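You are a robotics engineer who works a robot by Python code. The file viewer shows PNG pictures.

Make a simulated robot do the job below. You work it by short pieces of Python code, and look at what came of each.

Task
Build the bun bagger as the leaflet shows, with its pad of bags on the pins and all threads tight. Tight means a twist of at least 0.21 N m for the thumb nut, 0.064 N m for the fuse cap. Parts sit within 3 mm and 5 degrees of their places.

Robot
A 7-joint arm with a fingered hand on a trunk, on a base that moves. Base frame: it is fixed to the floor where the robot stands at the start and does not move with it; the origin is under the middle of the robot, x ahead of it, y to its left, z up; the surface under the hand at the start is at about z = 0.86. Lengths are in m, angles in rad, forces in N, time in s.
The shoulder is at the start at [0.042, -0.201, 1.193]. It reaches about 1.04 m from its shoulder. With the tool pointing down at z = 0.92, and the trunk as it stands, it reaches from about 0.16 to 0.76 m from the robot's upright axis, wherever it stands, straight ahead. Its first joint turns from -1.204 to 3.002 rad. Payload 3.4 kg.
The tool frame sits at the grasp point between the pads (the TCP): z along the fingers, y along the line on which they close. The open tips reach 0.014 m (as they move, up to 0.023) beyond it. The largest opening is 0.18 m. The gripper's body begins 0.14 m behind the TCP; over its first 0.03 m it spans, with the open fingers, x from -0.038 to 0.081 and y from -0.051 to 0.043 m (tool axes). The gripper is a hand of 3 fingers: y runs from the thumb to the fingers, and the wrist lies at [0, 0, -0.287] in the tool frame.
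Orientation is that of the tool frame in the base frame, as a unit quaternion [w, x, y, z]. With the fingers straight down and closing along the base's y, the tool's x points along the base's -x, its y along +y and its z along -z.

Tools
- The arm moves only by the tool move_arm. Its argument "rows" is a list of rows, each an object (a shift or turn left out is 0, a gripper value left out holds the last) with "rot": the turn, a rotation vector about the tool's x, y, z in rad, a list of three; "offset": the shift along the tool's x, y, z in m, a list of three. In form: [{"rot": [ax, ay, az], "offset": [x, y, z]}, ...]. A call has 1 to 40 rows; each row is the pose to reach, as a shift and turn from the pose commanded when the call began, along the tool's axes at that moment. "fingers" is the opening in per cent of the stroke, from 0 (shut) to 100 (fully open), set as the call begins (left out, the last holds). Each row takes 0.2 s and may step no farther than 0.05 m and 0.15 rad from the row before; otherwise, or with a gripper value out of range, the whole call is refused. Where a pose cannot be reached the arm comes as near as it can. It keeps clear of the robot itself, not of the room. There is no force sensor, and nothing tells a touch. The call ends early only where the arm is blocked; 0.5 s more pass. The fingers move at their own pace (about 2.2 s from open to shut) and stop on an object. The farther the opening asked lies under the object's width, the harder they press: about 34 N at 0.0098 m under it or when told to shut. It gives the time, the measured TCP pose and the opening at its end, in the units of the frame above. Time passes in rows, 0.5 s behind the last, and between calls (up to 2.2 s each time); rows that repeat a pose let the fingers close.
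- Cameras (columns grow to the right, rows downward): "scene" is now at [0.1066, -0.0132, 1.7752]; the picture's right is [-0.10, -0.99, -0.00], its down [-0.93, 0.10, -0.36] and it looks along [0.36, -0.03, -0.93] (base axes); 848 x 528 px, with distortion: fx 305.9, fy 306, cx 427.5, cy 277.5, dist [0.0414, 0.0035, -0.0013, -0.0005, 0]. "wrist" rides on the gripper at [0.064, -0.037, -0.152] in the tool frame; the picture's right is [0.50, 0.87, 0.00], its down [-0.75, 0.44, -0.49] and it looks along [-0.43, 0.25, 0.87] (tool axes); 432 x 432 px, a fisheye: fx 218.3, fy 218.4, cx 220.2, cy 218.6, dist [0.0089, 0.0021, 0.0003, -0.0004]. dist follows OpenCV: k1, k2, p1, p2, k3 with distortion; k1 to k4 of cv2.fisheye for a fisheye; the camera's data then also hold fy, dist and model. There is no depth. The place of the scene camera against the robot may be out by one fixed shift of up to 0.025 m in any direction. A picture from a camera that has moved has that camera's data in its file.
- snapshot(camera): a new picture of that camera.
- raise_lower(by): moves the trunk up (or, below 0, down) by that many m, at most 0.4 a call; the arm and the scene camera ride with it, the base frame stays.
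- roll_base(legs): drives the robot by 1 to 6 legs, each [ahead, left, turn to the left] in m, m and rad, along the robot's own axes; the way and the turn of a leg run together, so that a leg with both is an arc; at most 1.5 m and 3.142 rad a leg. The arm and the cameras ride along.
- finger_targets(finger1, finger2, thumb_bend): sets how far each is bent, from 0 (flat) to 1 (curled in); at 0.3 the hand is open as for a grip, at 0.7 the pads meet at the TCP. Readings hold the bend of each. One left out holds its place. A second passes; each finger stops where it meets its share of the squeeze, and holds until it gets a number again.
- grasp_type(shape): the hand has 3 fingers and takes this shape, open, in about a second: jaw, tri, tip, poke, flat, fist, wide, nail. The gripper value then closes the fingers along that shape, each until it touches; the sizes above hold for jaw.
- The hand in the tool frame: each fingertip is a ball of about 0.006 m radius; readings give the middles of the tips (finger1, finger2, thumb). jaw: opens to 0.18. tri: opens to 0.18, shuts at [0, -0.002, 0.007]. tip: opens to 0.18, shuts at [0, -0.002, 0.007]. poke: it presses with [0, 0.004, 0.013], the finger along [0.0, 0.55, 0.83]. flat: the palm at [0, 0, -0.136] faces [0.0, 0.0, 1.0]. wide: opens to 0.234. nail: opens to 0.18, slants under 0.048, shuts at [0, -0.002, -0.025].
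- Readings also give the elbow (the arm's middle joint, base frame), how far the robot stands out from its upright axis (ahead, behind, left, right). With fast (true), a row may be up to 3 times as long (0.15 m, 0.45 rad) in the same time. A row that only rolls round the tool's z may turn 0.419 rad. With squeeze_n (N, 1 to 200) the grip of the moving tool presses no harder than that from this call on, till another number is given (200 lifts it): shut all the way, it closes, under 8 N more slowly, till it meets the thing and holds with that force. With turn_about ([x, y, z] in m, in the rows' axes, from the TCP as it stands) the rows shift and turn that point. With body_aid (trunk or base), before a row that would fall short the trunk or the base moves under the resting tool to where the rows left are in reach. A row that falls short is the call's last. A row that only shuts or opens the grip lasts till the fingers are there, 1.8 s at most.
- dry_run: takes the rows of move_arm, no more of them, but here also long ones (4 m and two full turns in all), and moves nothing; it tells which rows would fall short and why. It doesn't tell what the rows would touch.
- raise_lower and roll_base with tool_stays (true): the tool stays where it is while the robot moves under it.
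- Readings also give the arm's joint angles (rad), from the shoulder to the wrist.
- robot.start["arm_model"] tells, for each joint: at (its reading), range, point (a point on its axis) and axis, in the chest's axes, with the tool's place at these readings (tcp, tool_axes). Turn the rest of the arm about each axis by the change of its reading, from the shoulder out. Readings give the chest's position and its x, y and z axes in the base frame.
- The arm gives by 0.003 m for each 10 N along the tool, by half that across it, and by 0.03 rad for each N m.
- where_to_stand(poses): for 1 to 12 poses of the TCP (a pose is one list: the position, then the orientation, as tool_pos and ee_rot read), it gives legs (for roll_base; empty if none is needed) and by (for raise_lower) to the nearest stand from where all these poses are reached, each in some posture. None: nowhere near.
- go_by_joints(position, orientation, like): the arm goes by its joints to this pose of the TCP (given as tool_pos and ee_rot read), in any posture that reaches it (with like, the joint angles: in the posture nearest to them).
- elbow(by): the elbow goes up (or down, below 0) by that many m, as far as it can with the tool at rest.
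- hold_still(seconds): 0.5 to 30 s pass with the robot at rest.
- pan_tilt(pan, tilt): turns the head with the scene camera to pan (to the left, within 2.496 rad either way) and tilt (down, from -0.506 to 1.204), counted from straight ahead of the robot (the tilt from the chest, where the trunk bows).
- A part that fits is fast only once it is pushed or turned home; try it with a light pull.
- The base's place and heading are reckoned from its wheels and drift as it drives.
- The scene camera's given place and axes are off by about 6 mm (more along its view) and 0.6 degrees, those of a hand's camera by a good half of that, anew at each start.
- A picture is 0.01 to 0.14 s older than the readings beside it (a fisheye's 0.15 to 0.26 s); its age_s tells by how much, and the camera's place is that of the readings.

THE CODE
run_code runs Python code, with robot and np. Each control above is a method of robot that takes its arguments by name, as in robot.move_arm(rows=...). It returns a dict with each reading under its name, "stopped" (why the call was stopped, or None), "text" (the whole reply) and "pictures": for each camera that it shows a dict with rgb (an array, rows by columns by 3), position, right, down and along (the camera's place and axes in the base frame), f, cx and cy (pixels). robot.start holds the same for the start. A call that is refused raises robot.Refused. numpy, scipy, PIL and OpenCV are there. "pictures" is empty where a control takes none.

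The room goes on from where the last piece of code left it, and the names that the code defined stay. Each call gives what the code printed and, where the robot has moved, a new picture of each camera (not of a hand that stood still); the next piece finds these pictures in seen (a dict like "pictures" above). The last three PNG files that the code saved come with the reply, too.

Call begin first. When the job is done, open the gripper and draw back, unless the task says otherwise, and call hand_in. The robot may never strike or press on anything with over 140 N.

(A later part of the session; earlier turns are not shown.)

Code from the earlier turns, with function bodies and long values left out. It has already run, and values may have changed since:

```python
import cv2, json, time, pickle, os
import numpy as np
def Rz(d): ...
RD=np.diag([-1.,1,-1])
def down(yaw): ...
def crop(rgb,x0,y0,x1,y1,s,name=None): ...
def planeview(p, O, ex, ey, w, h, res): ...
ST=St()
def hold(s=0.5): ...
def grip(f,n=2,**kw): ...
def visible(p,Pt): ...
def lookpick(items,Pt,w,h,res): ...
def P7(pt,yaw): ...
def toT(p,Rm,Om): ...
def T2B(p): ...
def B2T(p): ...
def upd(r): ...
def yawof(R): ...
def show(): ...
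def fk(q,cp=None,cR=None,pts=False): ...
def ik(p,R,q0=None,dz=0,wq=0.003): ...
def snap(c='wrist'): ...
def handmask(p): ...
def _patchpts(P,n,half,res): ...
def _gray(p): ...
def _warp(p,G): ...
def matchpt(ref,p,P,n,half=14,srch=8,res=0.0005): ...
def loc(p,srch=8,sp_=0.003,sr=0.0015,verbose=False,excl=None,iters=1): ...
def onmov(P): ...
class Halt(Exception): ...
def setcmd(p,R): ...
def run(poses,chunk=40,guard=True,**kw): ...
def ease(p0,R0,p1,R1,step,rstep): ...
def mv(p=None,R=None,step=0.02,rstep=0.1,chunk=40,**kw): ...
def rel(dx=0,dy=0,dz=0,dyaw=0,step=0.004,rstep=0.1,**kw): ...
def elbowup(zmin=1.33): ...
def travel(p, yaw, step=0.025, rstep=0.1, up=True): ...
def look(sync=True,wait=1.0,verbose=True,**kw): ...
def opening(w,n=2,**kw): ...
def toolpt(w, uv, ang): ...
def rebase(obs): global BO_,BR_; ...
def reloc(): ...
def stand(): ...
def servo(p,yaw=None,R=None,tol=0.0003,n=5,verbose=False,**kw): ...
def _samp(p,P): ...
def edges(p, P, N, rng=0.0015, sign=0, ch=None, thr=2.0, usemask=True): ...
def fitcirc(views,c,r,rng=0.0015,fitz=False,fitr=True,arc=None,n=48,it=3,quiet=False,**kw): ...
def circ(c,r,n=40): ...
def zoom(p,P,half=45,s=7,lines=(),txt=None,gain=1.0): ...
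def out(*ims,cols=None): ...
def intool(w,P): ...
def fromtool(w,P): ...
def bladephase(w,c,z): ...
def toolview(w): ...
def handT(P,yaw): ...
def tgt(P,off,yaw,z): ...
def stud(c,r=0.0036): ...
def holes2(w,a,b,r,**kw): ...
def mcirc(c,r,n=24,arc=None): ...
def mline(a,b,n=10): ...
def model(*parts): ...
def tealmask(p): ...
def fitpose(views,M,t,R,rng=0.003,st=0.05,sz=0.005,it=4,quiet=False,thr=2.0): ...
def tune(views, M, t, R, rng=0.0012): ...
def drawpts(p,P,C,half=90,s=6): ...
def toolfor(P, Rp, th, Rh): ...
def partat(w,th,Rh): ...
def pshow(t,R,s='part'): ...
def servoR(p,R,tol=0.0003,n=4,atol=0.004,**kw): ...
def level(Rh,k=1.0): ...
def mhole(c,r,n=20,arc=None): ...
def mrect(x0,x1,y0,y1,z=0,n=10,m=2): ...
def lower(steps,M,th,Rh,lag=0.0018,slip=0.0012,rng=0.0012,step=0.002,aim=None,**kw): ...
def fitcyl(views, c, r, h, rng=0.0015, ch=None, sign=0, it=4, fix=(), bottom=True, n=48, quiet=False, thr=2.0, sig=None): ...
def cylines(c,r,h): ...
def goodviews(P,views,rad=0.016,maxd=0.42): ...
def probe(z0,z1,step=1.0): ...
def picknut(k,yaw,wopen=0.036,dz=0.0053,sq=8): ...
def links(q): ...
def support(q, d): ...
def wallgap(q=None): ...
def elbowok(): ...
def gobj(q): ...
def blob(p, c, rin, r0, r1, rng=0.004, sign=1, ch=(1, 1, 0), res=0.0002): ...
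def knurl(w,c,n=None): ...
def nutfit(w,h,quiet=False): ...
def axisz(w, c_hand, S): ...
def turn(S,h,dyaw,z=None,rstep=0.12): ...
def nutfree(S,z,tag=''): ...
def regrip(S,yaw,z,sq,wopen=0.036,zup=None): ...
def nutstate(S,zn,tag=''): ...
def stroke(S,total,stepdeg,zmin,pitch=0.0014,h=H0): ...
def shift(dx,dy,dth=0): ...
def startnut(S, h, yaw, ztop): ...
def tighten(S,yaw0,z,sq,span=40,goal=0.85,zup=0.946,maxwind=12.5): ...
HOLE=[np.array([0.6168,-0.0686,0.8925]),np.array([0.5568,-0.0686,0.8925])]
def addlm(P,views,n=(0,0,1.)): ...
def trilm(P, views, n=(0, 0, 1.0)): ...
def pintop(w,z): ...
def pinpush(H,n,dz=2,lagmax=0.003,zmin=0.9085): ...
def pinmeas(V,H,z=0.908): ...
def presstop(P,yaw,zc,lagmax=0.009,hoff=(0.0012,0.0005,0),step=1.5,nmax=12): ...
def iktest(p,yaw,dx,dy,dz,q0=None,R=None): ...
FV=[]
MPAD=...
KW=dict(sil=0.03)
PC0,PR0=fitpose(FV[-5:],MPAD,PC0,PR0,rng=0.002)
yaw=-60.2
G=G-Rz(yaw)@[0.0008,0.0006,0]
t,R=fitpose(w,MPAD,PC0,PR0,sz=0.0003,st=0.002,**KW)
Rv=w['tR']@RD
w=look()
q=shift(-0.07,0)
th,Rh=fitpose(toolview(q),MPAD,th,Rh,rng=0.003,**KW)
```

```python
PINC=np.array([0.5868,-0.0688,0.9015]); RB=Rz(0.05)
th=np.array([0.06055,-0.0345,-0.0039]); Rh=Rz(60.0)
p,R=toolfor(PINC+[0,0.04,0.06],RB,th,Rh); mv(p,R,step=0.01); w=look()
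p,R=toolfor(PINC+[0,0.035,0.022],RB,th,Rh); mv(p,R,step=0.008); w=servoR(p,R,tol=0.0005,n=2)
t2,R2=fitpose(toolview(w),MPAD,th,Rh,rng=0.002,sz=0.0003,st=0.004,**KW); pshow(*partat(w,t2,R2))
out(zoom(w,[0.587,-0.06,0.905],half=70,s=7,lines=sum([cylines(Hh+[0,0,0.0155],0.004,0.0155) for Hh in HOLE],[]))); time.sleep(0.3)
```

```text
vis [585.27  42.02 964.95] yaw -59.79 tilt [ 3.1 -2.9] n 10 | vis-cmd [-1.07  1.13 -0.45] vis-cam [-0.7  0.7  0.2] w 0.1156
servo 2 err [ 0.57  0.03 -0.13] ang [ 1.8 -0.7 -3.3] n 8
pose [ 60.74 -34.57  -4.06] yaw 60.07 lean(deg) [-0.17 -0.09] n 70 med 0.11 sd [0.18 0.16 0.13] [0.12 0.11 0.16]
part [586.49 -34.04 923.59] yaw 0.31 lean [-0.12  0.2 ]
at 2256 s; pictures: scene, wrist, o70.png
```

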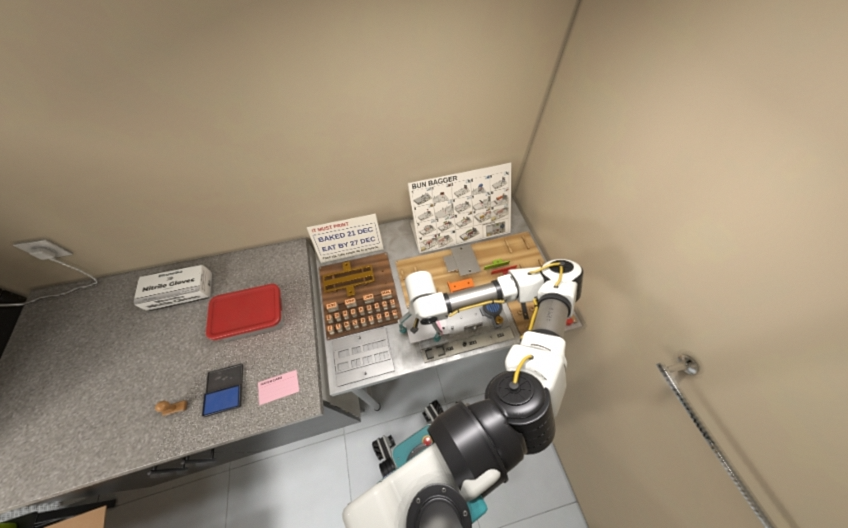

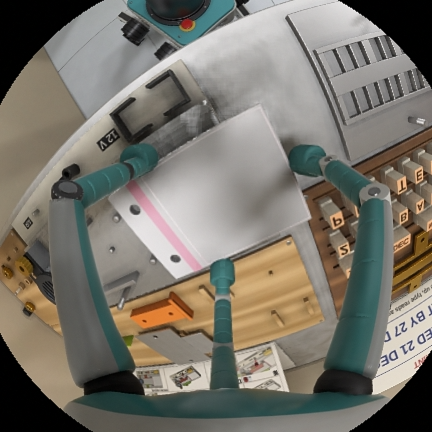

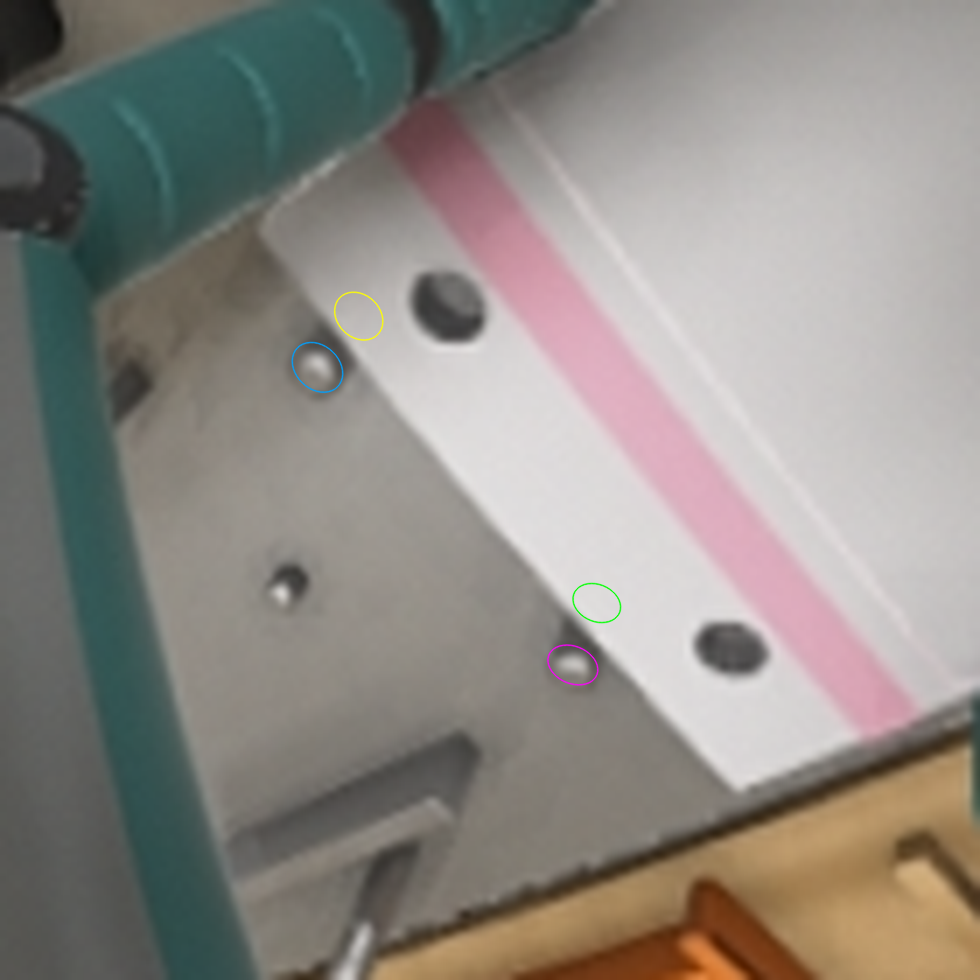

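```python
th=np.array([0.06065,-0.03455,-0.004]); Rh=Rz(60.05); KP=dict(sz=0.0008,st=0.02,sil=0.03)
p,R=toolfor(PINC+[0,0,0.022],RB,th,Rh); mv(p,R,step=0.006)
p,R=toolfor(PINC+[0,0,0.0185],RB,th,Rh); w=servoR(p,R,tol=0.00035,n=5,atol=0.005)
t2,R2=fitpose(toolview(w),MPAD,th,Rh,rng=0.002,**KP); pshow(*partat(w,t2,R2))
w,t2,R2=lower([2,2,2,2,2.5,2.5],MPAD,t2,R2,**KP)
out(zoom(w,[0.587,-0.06,0.905],half=70,s=7)); time.sleep(0.3)
```

```text
servo 4 err [-0.25 -0.1  -0.21] ang [-6.2 -0.   2.1] n 12
pose [ 60.89 -34.51  -4.26] yaw 60.17 lean(deg) [-0.18 -0.35] n 69 med 0.10 sd [0.26 0.22 0.15] [0.14 0.12 0.19]
part [587.07 -68.86 919.52] yaw 0.05 lean [-0.39 -0.38]
lag 0.4 z 922.6 inhand [-0.  0. -0.] part [587.08 -68.64 917.95] yaw 0.12 lean [-0.47 -0.29]
lag 0.8 z 921.0 inhand [-0.  0. -0.] part [587.08 -68.71 916.32] yaw 0.08 lean [-0.51 -0.35]
lag 0.4 z 918.6 inhand [-0.  -0.  -0.1] part [587.41 -69.28 913.91] yaw 0.13 lean [-0.5  -0.37]
lag 0.1 z 916.3 inhand [-0. -0. -0.] part [586.99 -68.54 911.62] yaw 0.08 lean [-0.45 -0.43]
lag 0.4 z 914.2 inhand [ 0.2 -0.1 -0. ] part [586.74 -68.4  909.38] yaw -0.02 lean [-0.12 -0.37]
lag 0.2 z 911.4 inhand [ 0.1 -0.1 -0.1] part [586.37 -68.54 906.64] yaw 0.06 lean [-0.41 -0.46]
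at 2276 s; pictures: scene, wrist, o71.png
```

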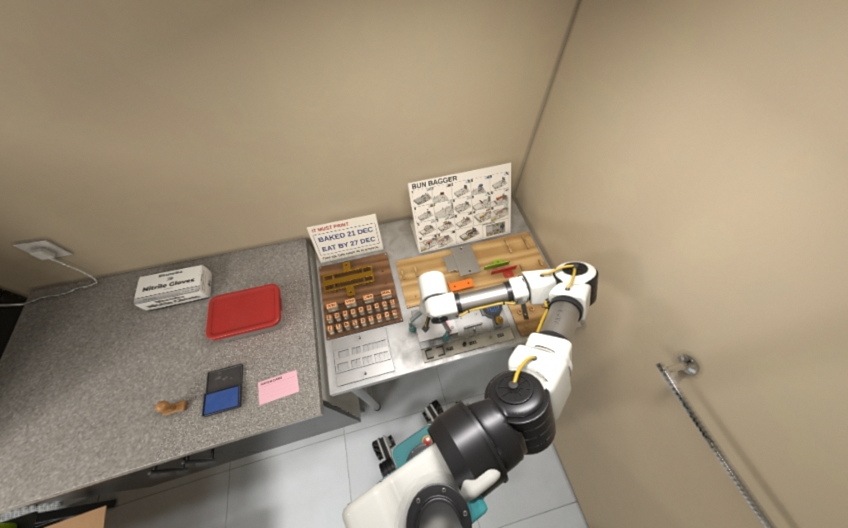

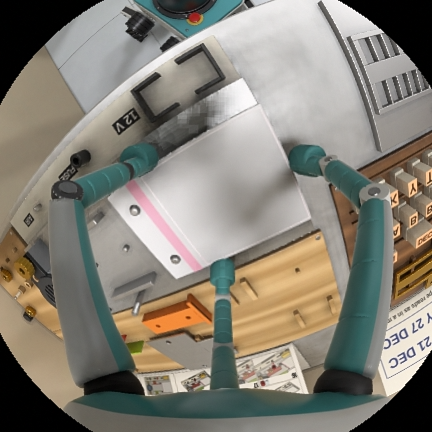

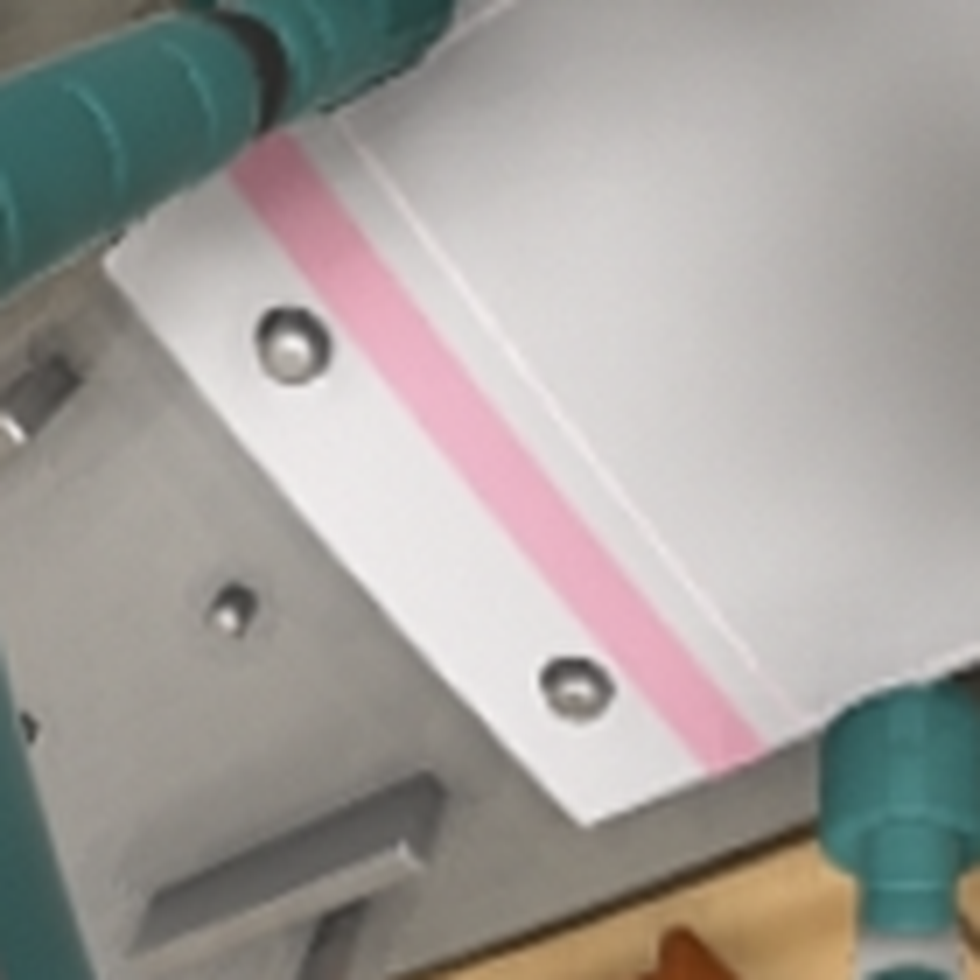

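```python
w,t2,R2=lower([2.5,1.5,1.2,1.0],MPAD,t2,R2,lag=0.0013,**KP)
opening(0.14,n=1); hold(1.0); rel(dz=25,step=0.006); V=[look()]
travel([0.587,-0.02,0.945],0); V.append(look()); travel([0.587,-0.01,0.945],60); V.append(look())
tP,RP=fitpose(V,MPAD,PINC,RB,rng=0.002,**KW)
out(*[zoom(v,[0.587,-0.04,0.9015],half=90,s=3) for v in V]); time.sleep(0.3)
```

```text
lag 0.3 z 909.0 inhand [ 0.1 -0.1 -0.1] part [587.23 -68.42 904.24] yaw 0.02 lean [-0.26 -0.37]
lag 1.1 z 908.3 inhand [ 0.1 -0.1 -0. ] part [587.01 -68.38 903.51] yaw -0.08 lean [-0.17 -0.33]
lag 0.4 z 906.5 inhand [ 0.2 -0.  -0.2] part [586.7  -69.12 901.54] yaw -0.02 lean [-0.39 -0.34]
lag 0.8 z 905.8 inhand [ 0.1 -0.1 -0.1] part [587.14 -68.84 901.01] yaw -0.12 lean [-0.5  -0.26]
vis [586.97   1.97 930.35] yaw -60.15 tilt [0.7 5.1] n 12 | vis-cmd [0.32 0.87 0.33] vis-cam [-0.3  1.5  0.3] w 0.142
vis [586.39 -20.32 945.72] yaw 0.20 tilt [2.6 2.7] n 27 | vis-cmd [-0.61 -0.32  0.72] vis-cam [0.9 1.2 0.4] w 0.142
vis [587.18 -10.14 944.4 ] yaw 59.63 tilt [-5.   1.3] n 20 | vis-cmd [ 0.18 -0.14 -0.6 ] vis-cam [ 0.2  0.1 -0.3] w 0.142
pose [586.63 -68.44 901.15] yaw -0.12 lean(deg) [-0.2   0.41] n 230 med 0.20 sd [0.11 0.18 0.06] [0.07 0.06 0.15]
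at 2297 s; pictures: scene, wrist, o72.png
```

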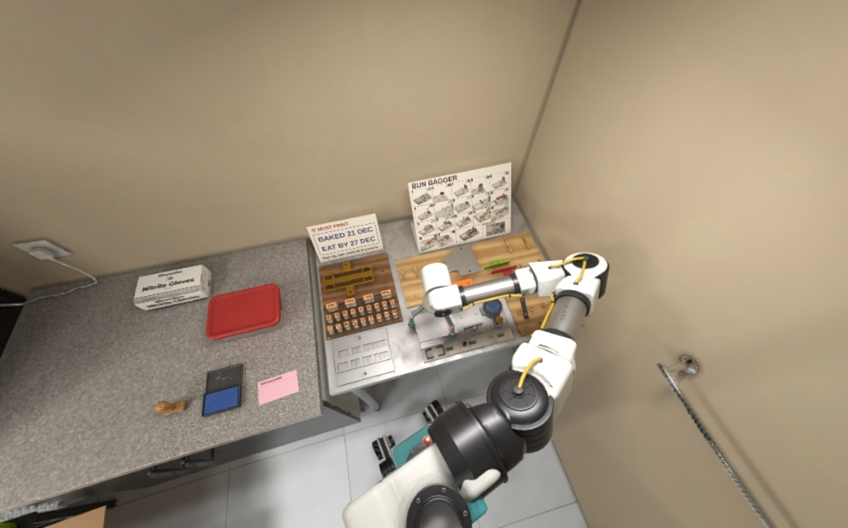

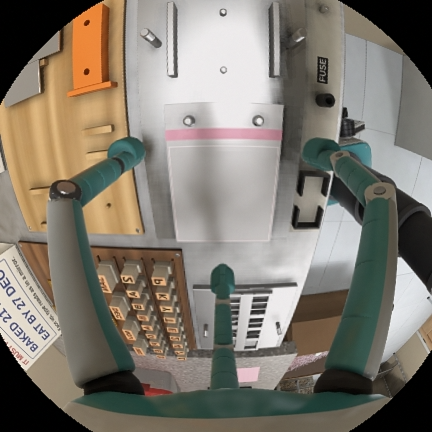

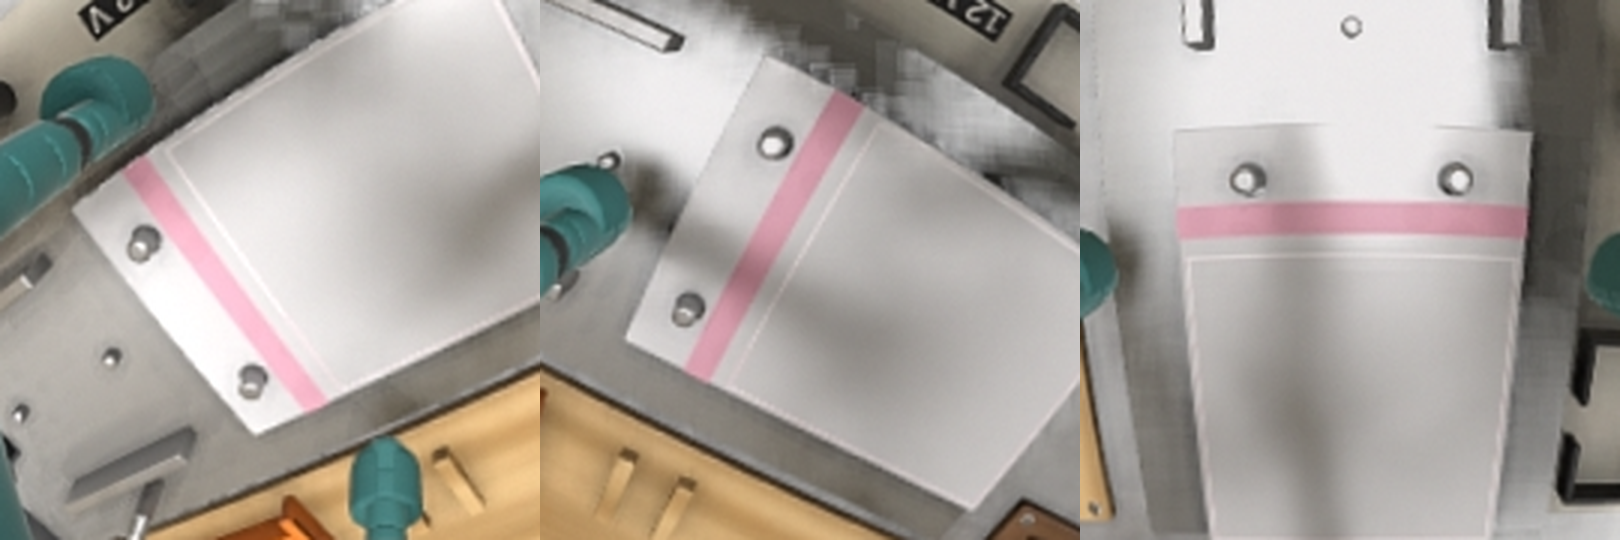

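```python
travel([0.587,-0.066,0.945],30); grip(0,n=2,squeeze_n=30); mv([0.587,-0.066,0.925],step=0.006); w=look()
w=presstop(np.array([0.587,-0.066,0.9012]),30,0.9155,lagmax=0.0042,step=1.5,nmax=8)
mv([0.587,-0.066,0.98],step=0.012); opening(0.12,n=1)
travel([0.575,-0.366,0.98],30); BV=[]
for p,y in (([0.575,-0.366,0.935],60),([0.575,-0.366,0.935],-20),([0.575,-0.366,0.935],-100),([0.575,-0.366,0.935],-170),([0.575,-0.43,0.935],-120)):
    travel(p,y); BV.append(look()); print(wallgap())
BARC=np.array([0.5743,-0.367,0.872])
out(*[zoom(v,BARC,half=70,s=4,gain=1.3) for v in BV],cols=3); time.sleep(0.3)
```

```text
vis [586.94 -66.64 926.36] yaw 30.26 tilt [ 1.5 -0.2] n 13 | vis-cmd [-0.06 -0.64  1.36] vis-cam [-0.6  1.3  0.2] w 0.0
servo 2 err [0.01 0.34 0.85] ang [ 2.2  1.6 -3. ] n 6
(z,lag,w,n) [(917.0, -0.2, 0.0, 8), (915.4, -0.2, 0.0, 9), (914.0, -0.2, 0.0, 9), (911.6, -1.0, 0.0, 7), (911.5, 0.3, 0.0, 7), (911.3, 1.7, 0.0, 6), (911.2, 3.0, 0.0, 6), (911.0, 4.4, 0.0, 6)]
vis [ 574.03 -366.16  936.08] yaw 60.01 tilt [-2.4  0.2] n 17 | vis-cmd [-0.97 -0.16  1.08] vis-cam [-0.1  1.2  0.6] w 0.1216
(np.float64(0.044119967149409356), 'elbow')
vis [ 575.72 -364.65  934.01] yaw -20.04 tilt [ 3.5 -0.7] n 14 | vis-cmd [ 0.72  1.35 -0.99] vis-cam [ 0.2  1.3 -0.5] w 0.1216
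(np.float64(0.04500349753793398), 'elbow')
vis [ 575.45 -366.07  934.92] yaw -99.98 tilt [-2.5  0.9] n 15 | vis-cmd [ 0.45 -0.07 -0.08] vis-cam [-0.9  1.8  0.4] w 0.1216
(np.float64(0.04455656881604508), 'elbow')
vis [ 575.54 -366.49  935.24] yaw -170.06 tilt [1.6 2. ] n 21 | vis-cmd [ 0.54 -0.49  0.24] vis-cam [-0.1  1.  -0.3] w 0.1216
(np.float64(0.04568385181234502), 'elbow')
vis [ 574.76 -430.75  935.69] yaw -120.10 tilt [-3.2 -5. ] n 13 | vis-cmd [-0.24 -0.75  0.69] vis-cam [-0.2  1.1 -0.3] w 0.1216
(np.float64(0.04442574068413241), 'elbow')
at 2362 s; pictures: scene, wrist, o73.png
```

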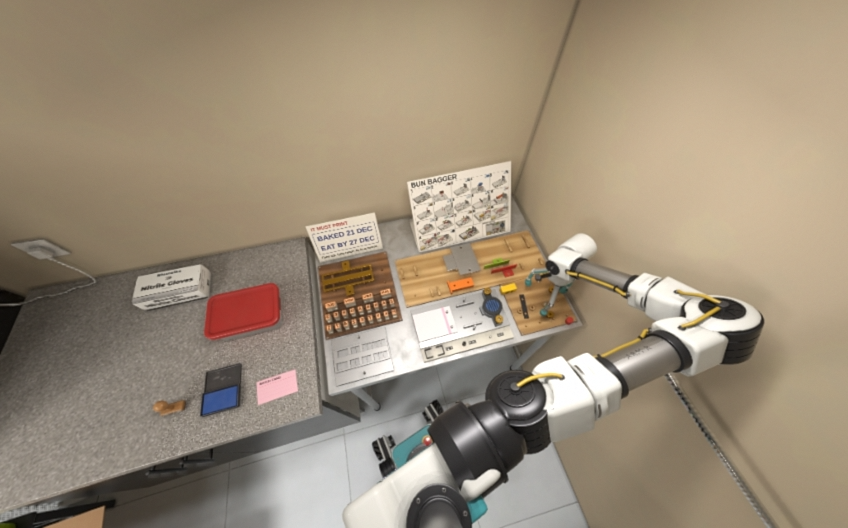

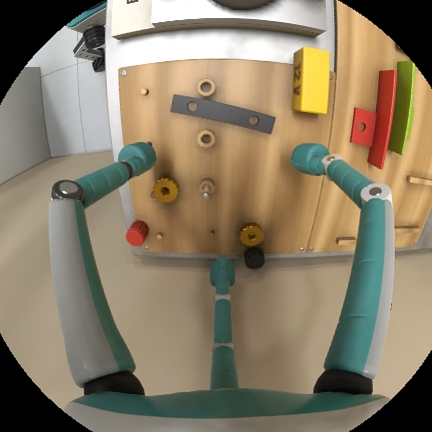

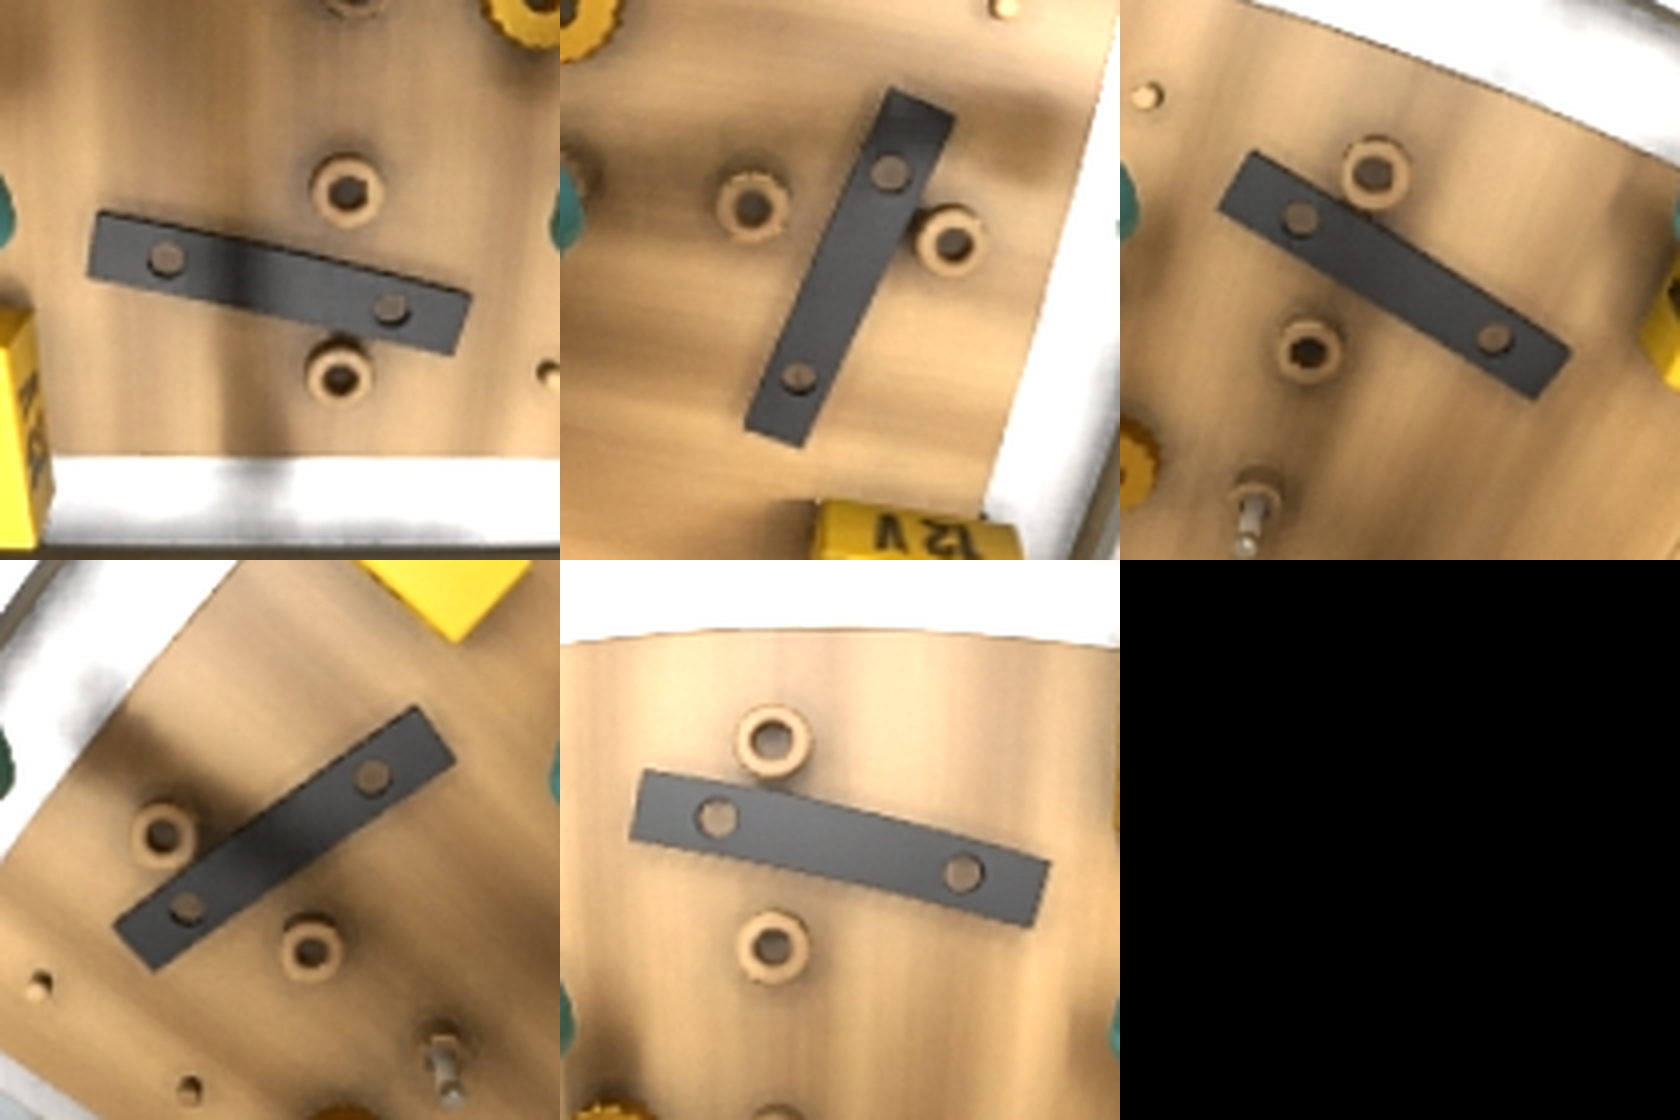

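```python
MBAR=model(mhole([30,0,0],4.6),mhole([-30,0,0],4.6),mrect(-48.5,48.5,-8.5,8.5,0,14,1.5))
BT,BRr=fitpose(BV,MBAR,BARC,Rz(-12.8),rng=0.002,**KW)
for s in (1,-1): fitcirc([tealmask(v) for v in BV],BT+BRr@[0.03*s,0,0],0.0046,fitz=True,sign=-1)
for nm,a,b in (('x+',[48.5,-6,0],[48.5,6,0]),('x-',[-48.5,6,0],[-48.5,-6,0]),('y-',[-40,-8.5,0],[40,-8.5,0]),('y+',[40,8.5,0],[-40,8.5,0])):
    P,N=mline(a,b,12); P=P@BRr.T+BT; N=N@BRr.T; o=[]
    for v in BV:
        d,s=edges(v,P,N,0.002); k=((v['position']-P)*N).sum(1).mean()/(v['position'][2]-BT[2]); o.append((round(k,2),round(np.median(d[s>0])*1000,2)))
    print(nm,[tuple(map(float,x)) for x in o])
travel([0.59,-0.37,0.97],-100); w=look()
upd(robot.grasp_type(shape='nail')); print(ST.w,ST.tips*1000); ims=[]
for wd in (0.06,0.048,0.04,0.033,0.027,0.02,0.014):
    opening(wd,n=1,squeeze_n=5); hold(0.8); print(wd,ST.w,(ST.tips*1000).round(1).tolist()); v=snap(); ims.append(crop(v,66,100,366,400,1.5))
out(*ims,cols=4); time.sleep(0.3)
```

```text
pose [ 574.46 -366.81  874.58] yaw -12.90 lean(deg) [-0.57  0.17] n 242 med 0.33 sd [1.31 0.4  0.1 ] [0.08 0.06 0.17]
circ [ 603.47 -373.53  870.93] d 8.00 n 240 med 0.18
circ [ 544.79 -360.15  870.08] d 8.25 n 231 med 0.13
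x+ [(-0.13, 1.05), (-0.52, -0.05), (-0.4, 0.15), (-0.02, 0.8), (-0.23, 0.8)]
x- [(-0.32, 1.55), (0.06, 1.9), (-0.05, 1.8), (-0.43, 1.6), (-0.22, 1.7)]
y- [(0.28, 0.5), (0.09, 1.3), (-0.32, 0.1), (-0.31, -0.1), (-0.07, 0.7)]
y+ [(-0.36, 0.0), (-0.17, 0.0), (0.24, 1.8), (0.23, 1.7), (-0.01, 0.45)]
vis [ 589.54 -369.46  969.69] yaw -99.83 tilt [5.5 0.1] n 14 | vis-cmd [-0.46  0.54 -0.31] vis-cam [0.5 1.1 0.2] w 0.1216
0.1794 [[ 83.3  48.7   6.8]
 [-84.5  48.    7. ]
 [ -0.2 -96.8   7.1]]
0.06 0.0603 [[30.9, 18.1, -9.6], [-31.3, 17.8, -9.9], [0.4, -35.8, -9.4]]
0.048 0.0479 [[27.1, 14.9, -25.4], [-27.1, 14.3, -25.5], [-1.3, -29.9, -25.3]]
0.04 0.04 [[22.8, 13.5, -25.3], [-22.1, 13.0, -24.5], [0.3, -26.3, -25.2]]
0.033 0.0338 [[19.6, 10.7, -24.8], [-19.7, 11.2, -24.9], [-0.1, -22.7, -25.6]]
0.027 0.0267 [[16.9, 10.3, -25.2], [-16.9, 10.3, -25.3], [0.4, -19.5, -25.6]]
0.02 0.0202 [[13.7, 8.2, -25.6], [-14.7, 7.7, -25.2], [0.7, -16.9, -24.8]]
0.014 0.0138 [[11.3, 6.5, -24.9], [-11.3, 7.2, -23.7], [0.1, -12.8, -24.9]]
at 2380 s; pictures: scene, wrist, o74.png
```

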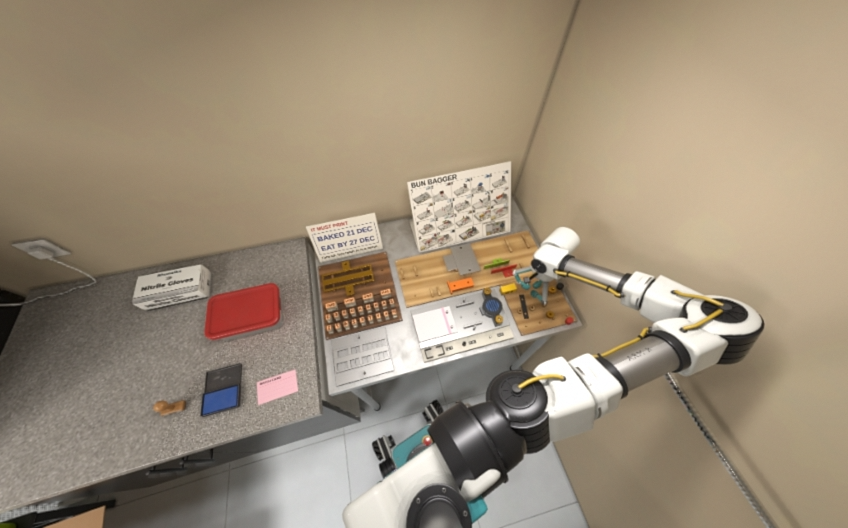

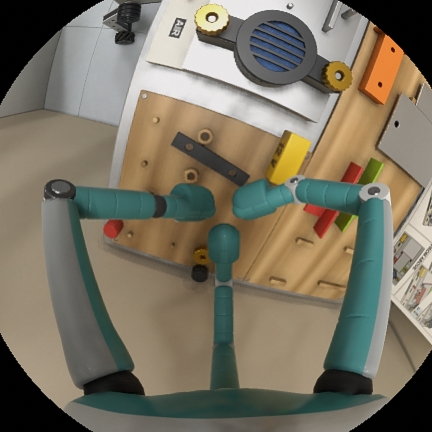

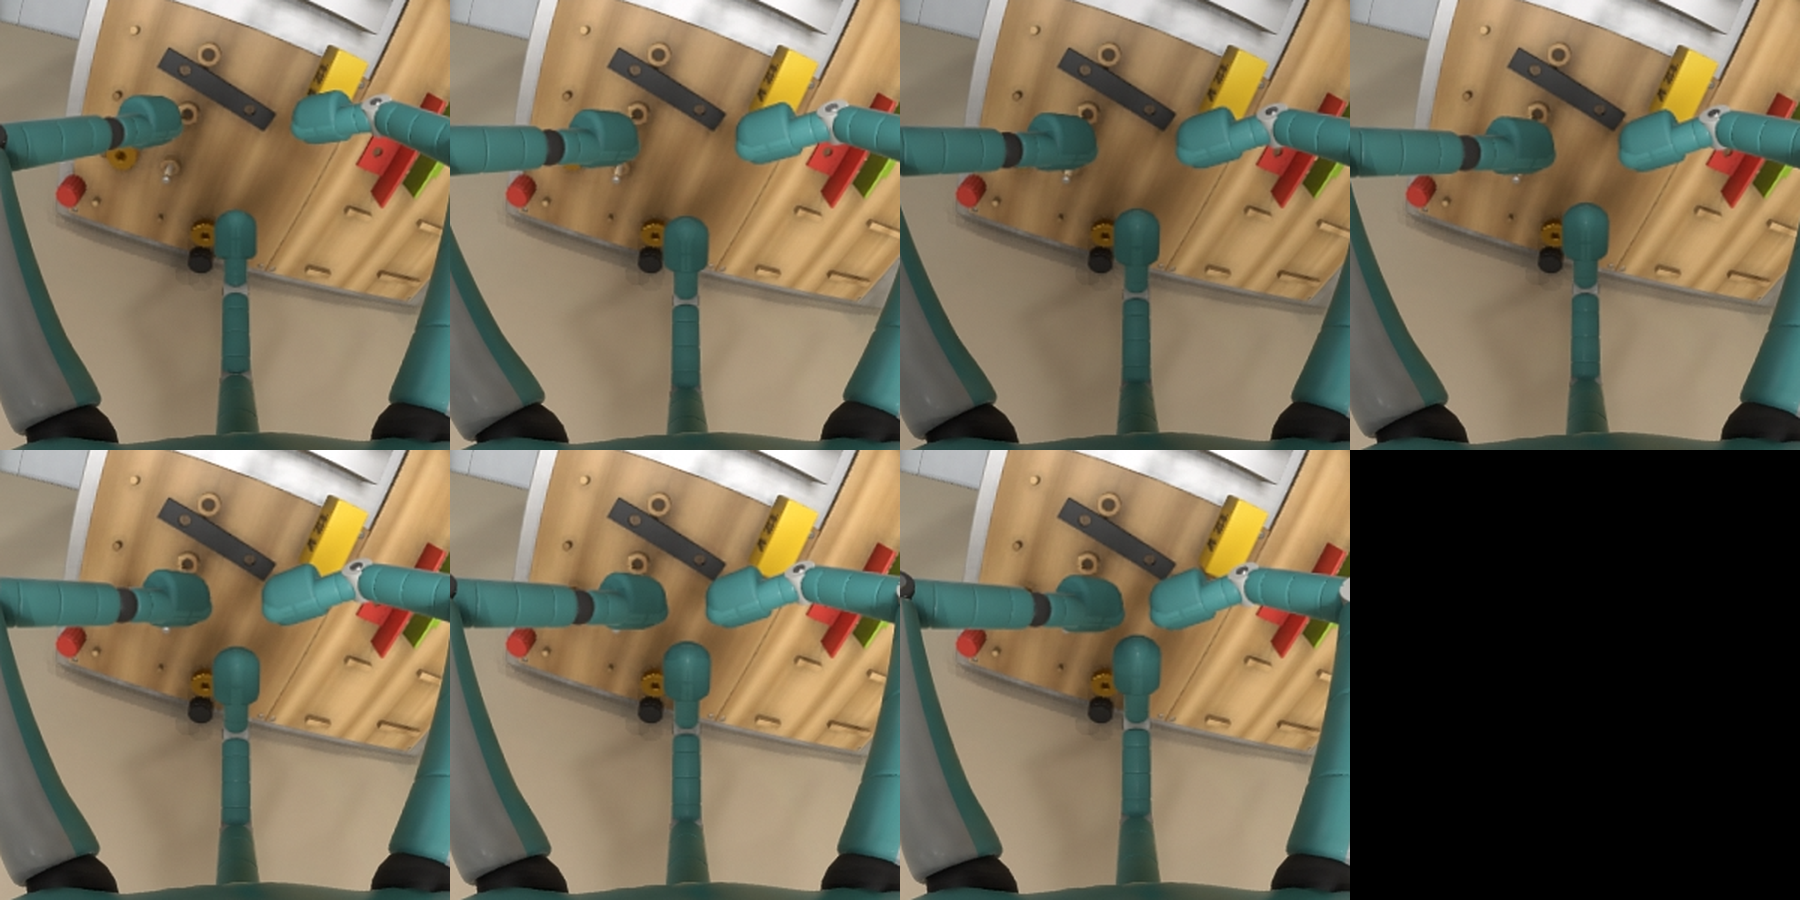

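```python
MBAR=model(mhole([30,0,0],4.5),mhole([-30,0,0],4.5),mrect(-50,50,-9,9,0,14,1.5))
BT,BRr=fitpose(BV,MBAR,[0.5741,-0.3668,0.8727],Rz(-12.8),rng=0.0015,st=0.002,**KW)
opening(0.038,n=1); hold(0.8); w=look(); t=toolview(w); print(ST.tips*1000)
# thumb plane: tool-view x=0, thumb towards -y
a=planeview(t,[0,-0.10,0.10],[0,1,0],[0,0,-1],0.11,0.11,0.00015).copy()
for y in range(-100,11,10): cv2.line(a,(int((100+y)/0.15),0),(int((100+y)/0.15),733),(255,255,255),1); cv2.putText(a,str(y),(int((100+y)/0.15)+2,12),0,0.4,(255,0,0),1)
for z in range(-10,101,10): cv2.line(a,(0,int((100-z)/0.15)),(733,int((100-z)/0.15)),(255,255,255),1); cv2.putText(a,str(z),(2,int((100-z)/0.15)-2),0,0.4,(255,0,0),1)
s=snap('scene')
out(a,zoom(s,w['tp']+[0,0,0.04],half=40,s=9)); time.sleep(0.3)
```

```text
pose [ 574.07 -366.8   873.11] yaw -12.91 lean(deg) [ 0.02 -0.01] n 311 med 0.18 sd [0.11 0.1  0.08] [0.04 0.04 0.11]
vis [ 589.45 -369.51  969.86] yaw -99.85 tilt [ 5.  -0.1] n 13 | vis-cmd [-0.09 -0.05  0.16] vis-cam [0.4 1.  0.3] w 0.0372
[[ 22.2  12.7 -24.7]
 [-22.3  11.7 -23.5]
 [ -0.1 -24.3 -24.4]]
at 2382 s; pictures: scene, wrist, o75.png
```

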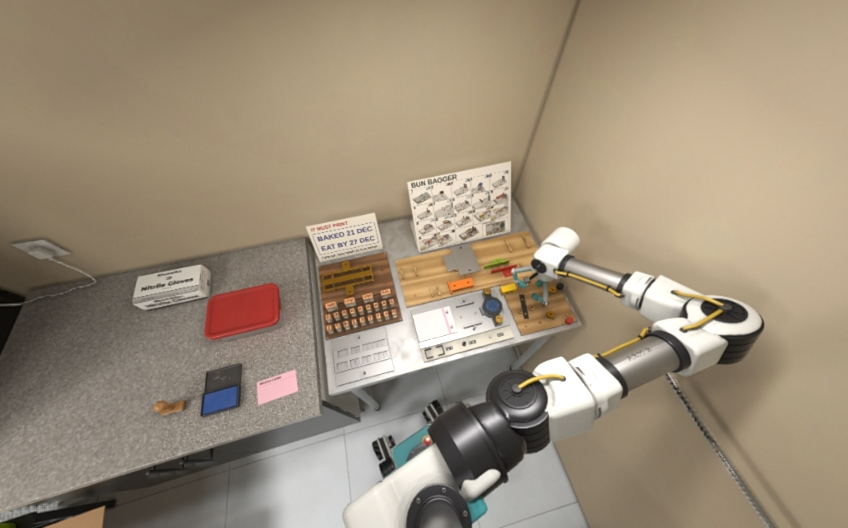

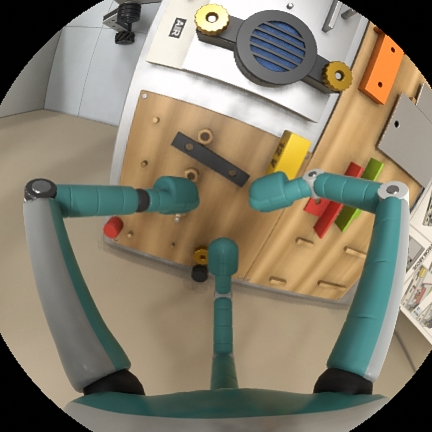

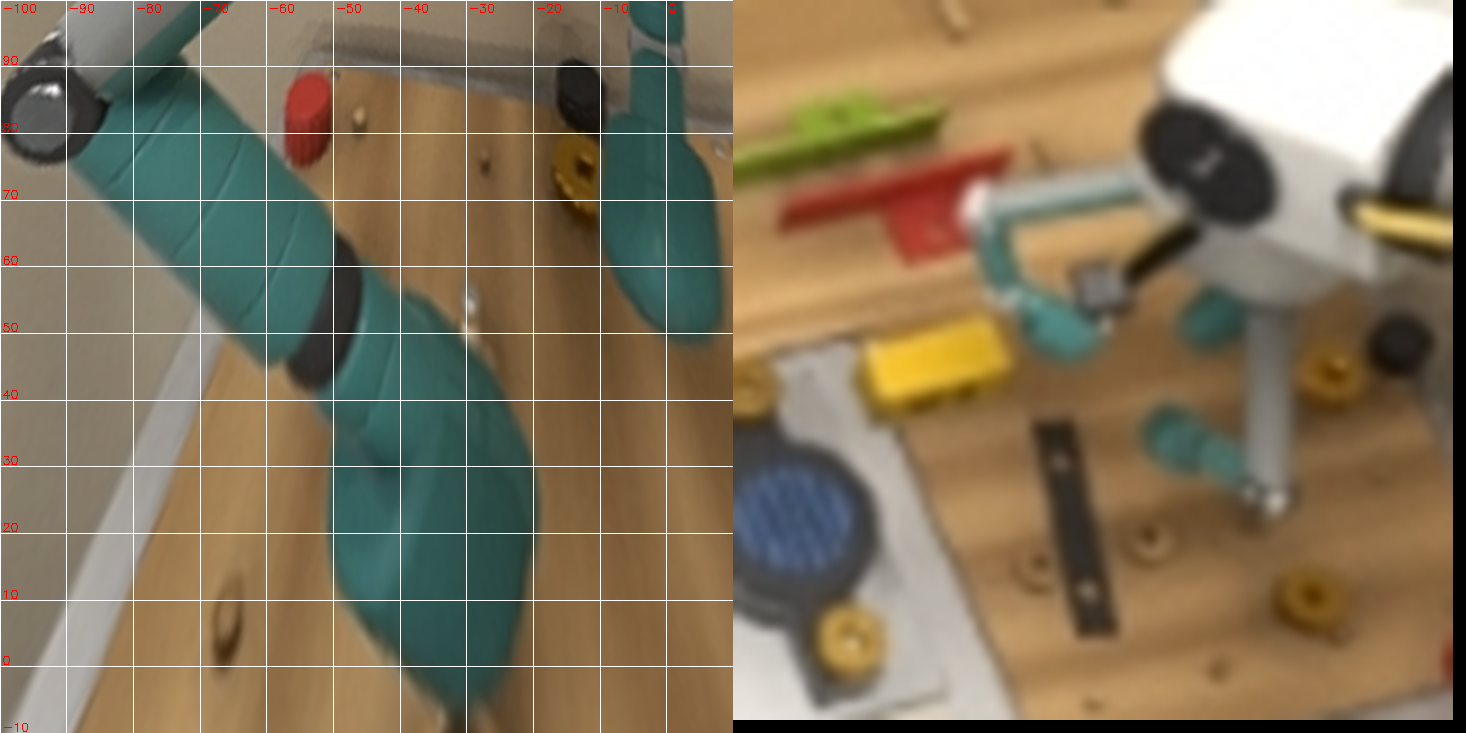

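```python
upd(robot.grasp_type(shape='jaw')); opening(0.02,n=2,squeeze_n=10); grip(0,n=1,squeeze_n=10); hold(0.5); print(ST.tips*1000)
Pp=BT+BRr@[0.010,0,0]; yaw=-90; hp=np.array([0.001,0.0006,0])
travel(tgt(Pp,hp,yaw,0.93),yaw); w=look(); mv(tgt(Pp,hp,yaw,0.90),step=0.008)
w=servoR(tgt(Pp,hp,yaw,0.892),down(yaw),tol=0.0006,n=2,atol=0.03)
for k in range(8):
    rel(dz=-1.3,step=0.002); w=look(sync=False,verbose=False,wait=0.6); L=w['tp'][2]-ST.cp_[2]; print('z %.1f lag %.1f kin %.1f n%d'%(w['tp'][2]*1000,L*1000,(ST.p[2]-ST.cp_[2])*1000,w['nl']))
    if L>0.0014: break
d=BRr@[38,-8,0]
rel(d[0]*0.25,d[1]*0.25,0,step=0.002); w=look(sync=False); t1,R1=fitpose(w,MBAR,BT+d*0.00022,BRr,rng=0.004,st=0.002,sz=0.0003,**KW)
out(drawpts(w,MBAR[0]@R1.T+t1,t1,half=80,s=5)); time.sleep(0.3)
```

```text
[[ 4.   3.2  7.6]
 [-5.3  2.6  7.2]
 [-0.1 -3.5  7.3]]
vis [ 583.13 -365.95  930.78] yaw -90.03 tilt [5.2 4.5] n 8 | vis-cmd [-0.09  2.08  0.78] vis-cam [-0.6  1.5  1.4] w 0.0
servo 2 err [0.05 0.24 0.91] ang [-2.   2.1 -0.8] n 4
z 890.2 lag 0.4 kin -0.3 n3
z 888.8 lag 0.3 kin -0.5 n4
z 887.8 lag 0.6 kin 0.3 n4
z 887.4 lag 1.5 kin 1.3 n4
vis [ 591.16 -371.97  887.54] yaw -90.02 tilt [1.2 4.3] n 11 | vis-cmd [-0.81  0.37  1.65] vis-cam [0.1 2.5 0.6] w 0.0
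pose [ 581.99 -368.63  872.99] yaw -12.87 lean(deg) [ 0.03 -0.01] n 23 med 0.34 sd [0.11 0.11 0.32] [0.19 0.22 0.28]
at 2402 s; pictures: scene, wrist, o76.png
```

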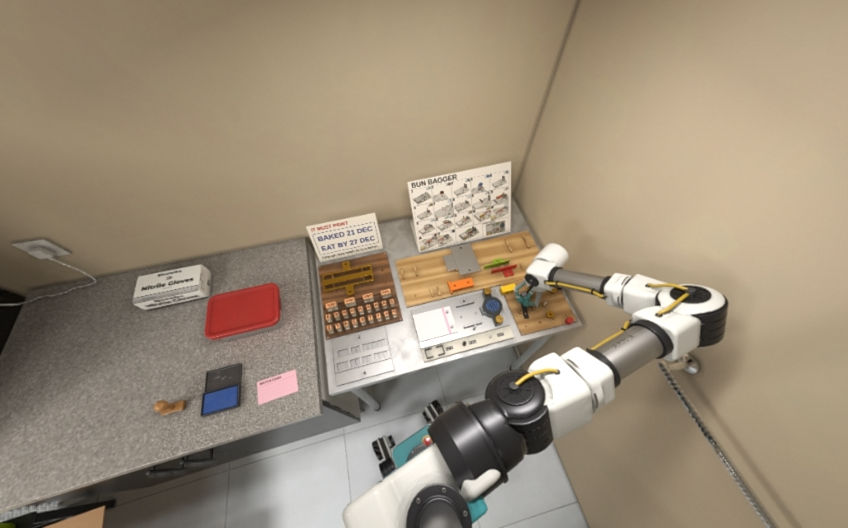

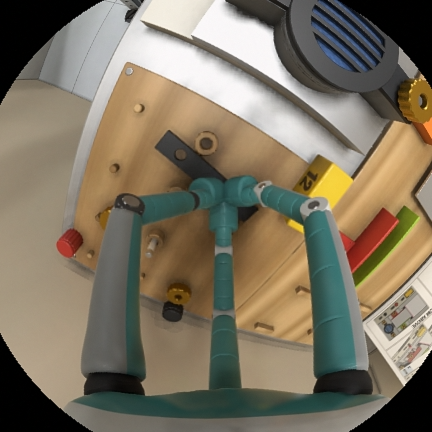

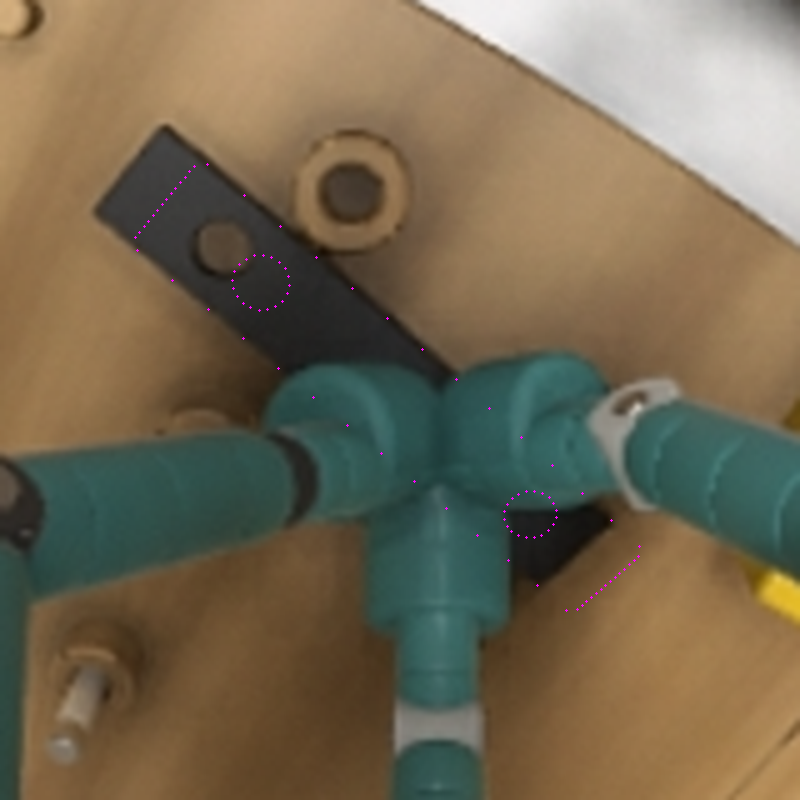

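```python
for k in range(5):
    rel(dz=-1.3,step=0.002); w=look(sync=False,verbose=False,wait=0.6); L=w['tp'][2]-ST.cp_[2]; print('z %.1f lag %.1f kin %.1f n%d'%(w['tp'][2]*1000,L*1000,(ST.p[2]-ST.cp_[2])*1000,w['nl']))
    if L>0.003: break
rel(d[0]*0.25,d[1]*0.25,0,step=0.002); w=look(sync=False)
out(drawpts(w,MBAR[0]@BRr.T+BT,t1,half=80,s=5)); time.sleep(0.3)
```

```text
z 887.5 lag 2.9 kin 2.6 n10
z 887.1 lag 3.8 kin 3.9 n10
vis [ 599.01 -376.23  886.92] yaw -90.06 tilt [2.6 4.6] n 21 | vis-cmd [-1.77  0.18  3.64] vis-cam [-1.4  1.5  1.1] w 0.0
at 2406 s; pictures: scene, wrist, o77.png
```

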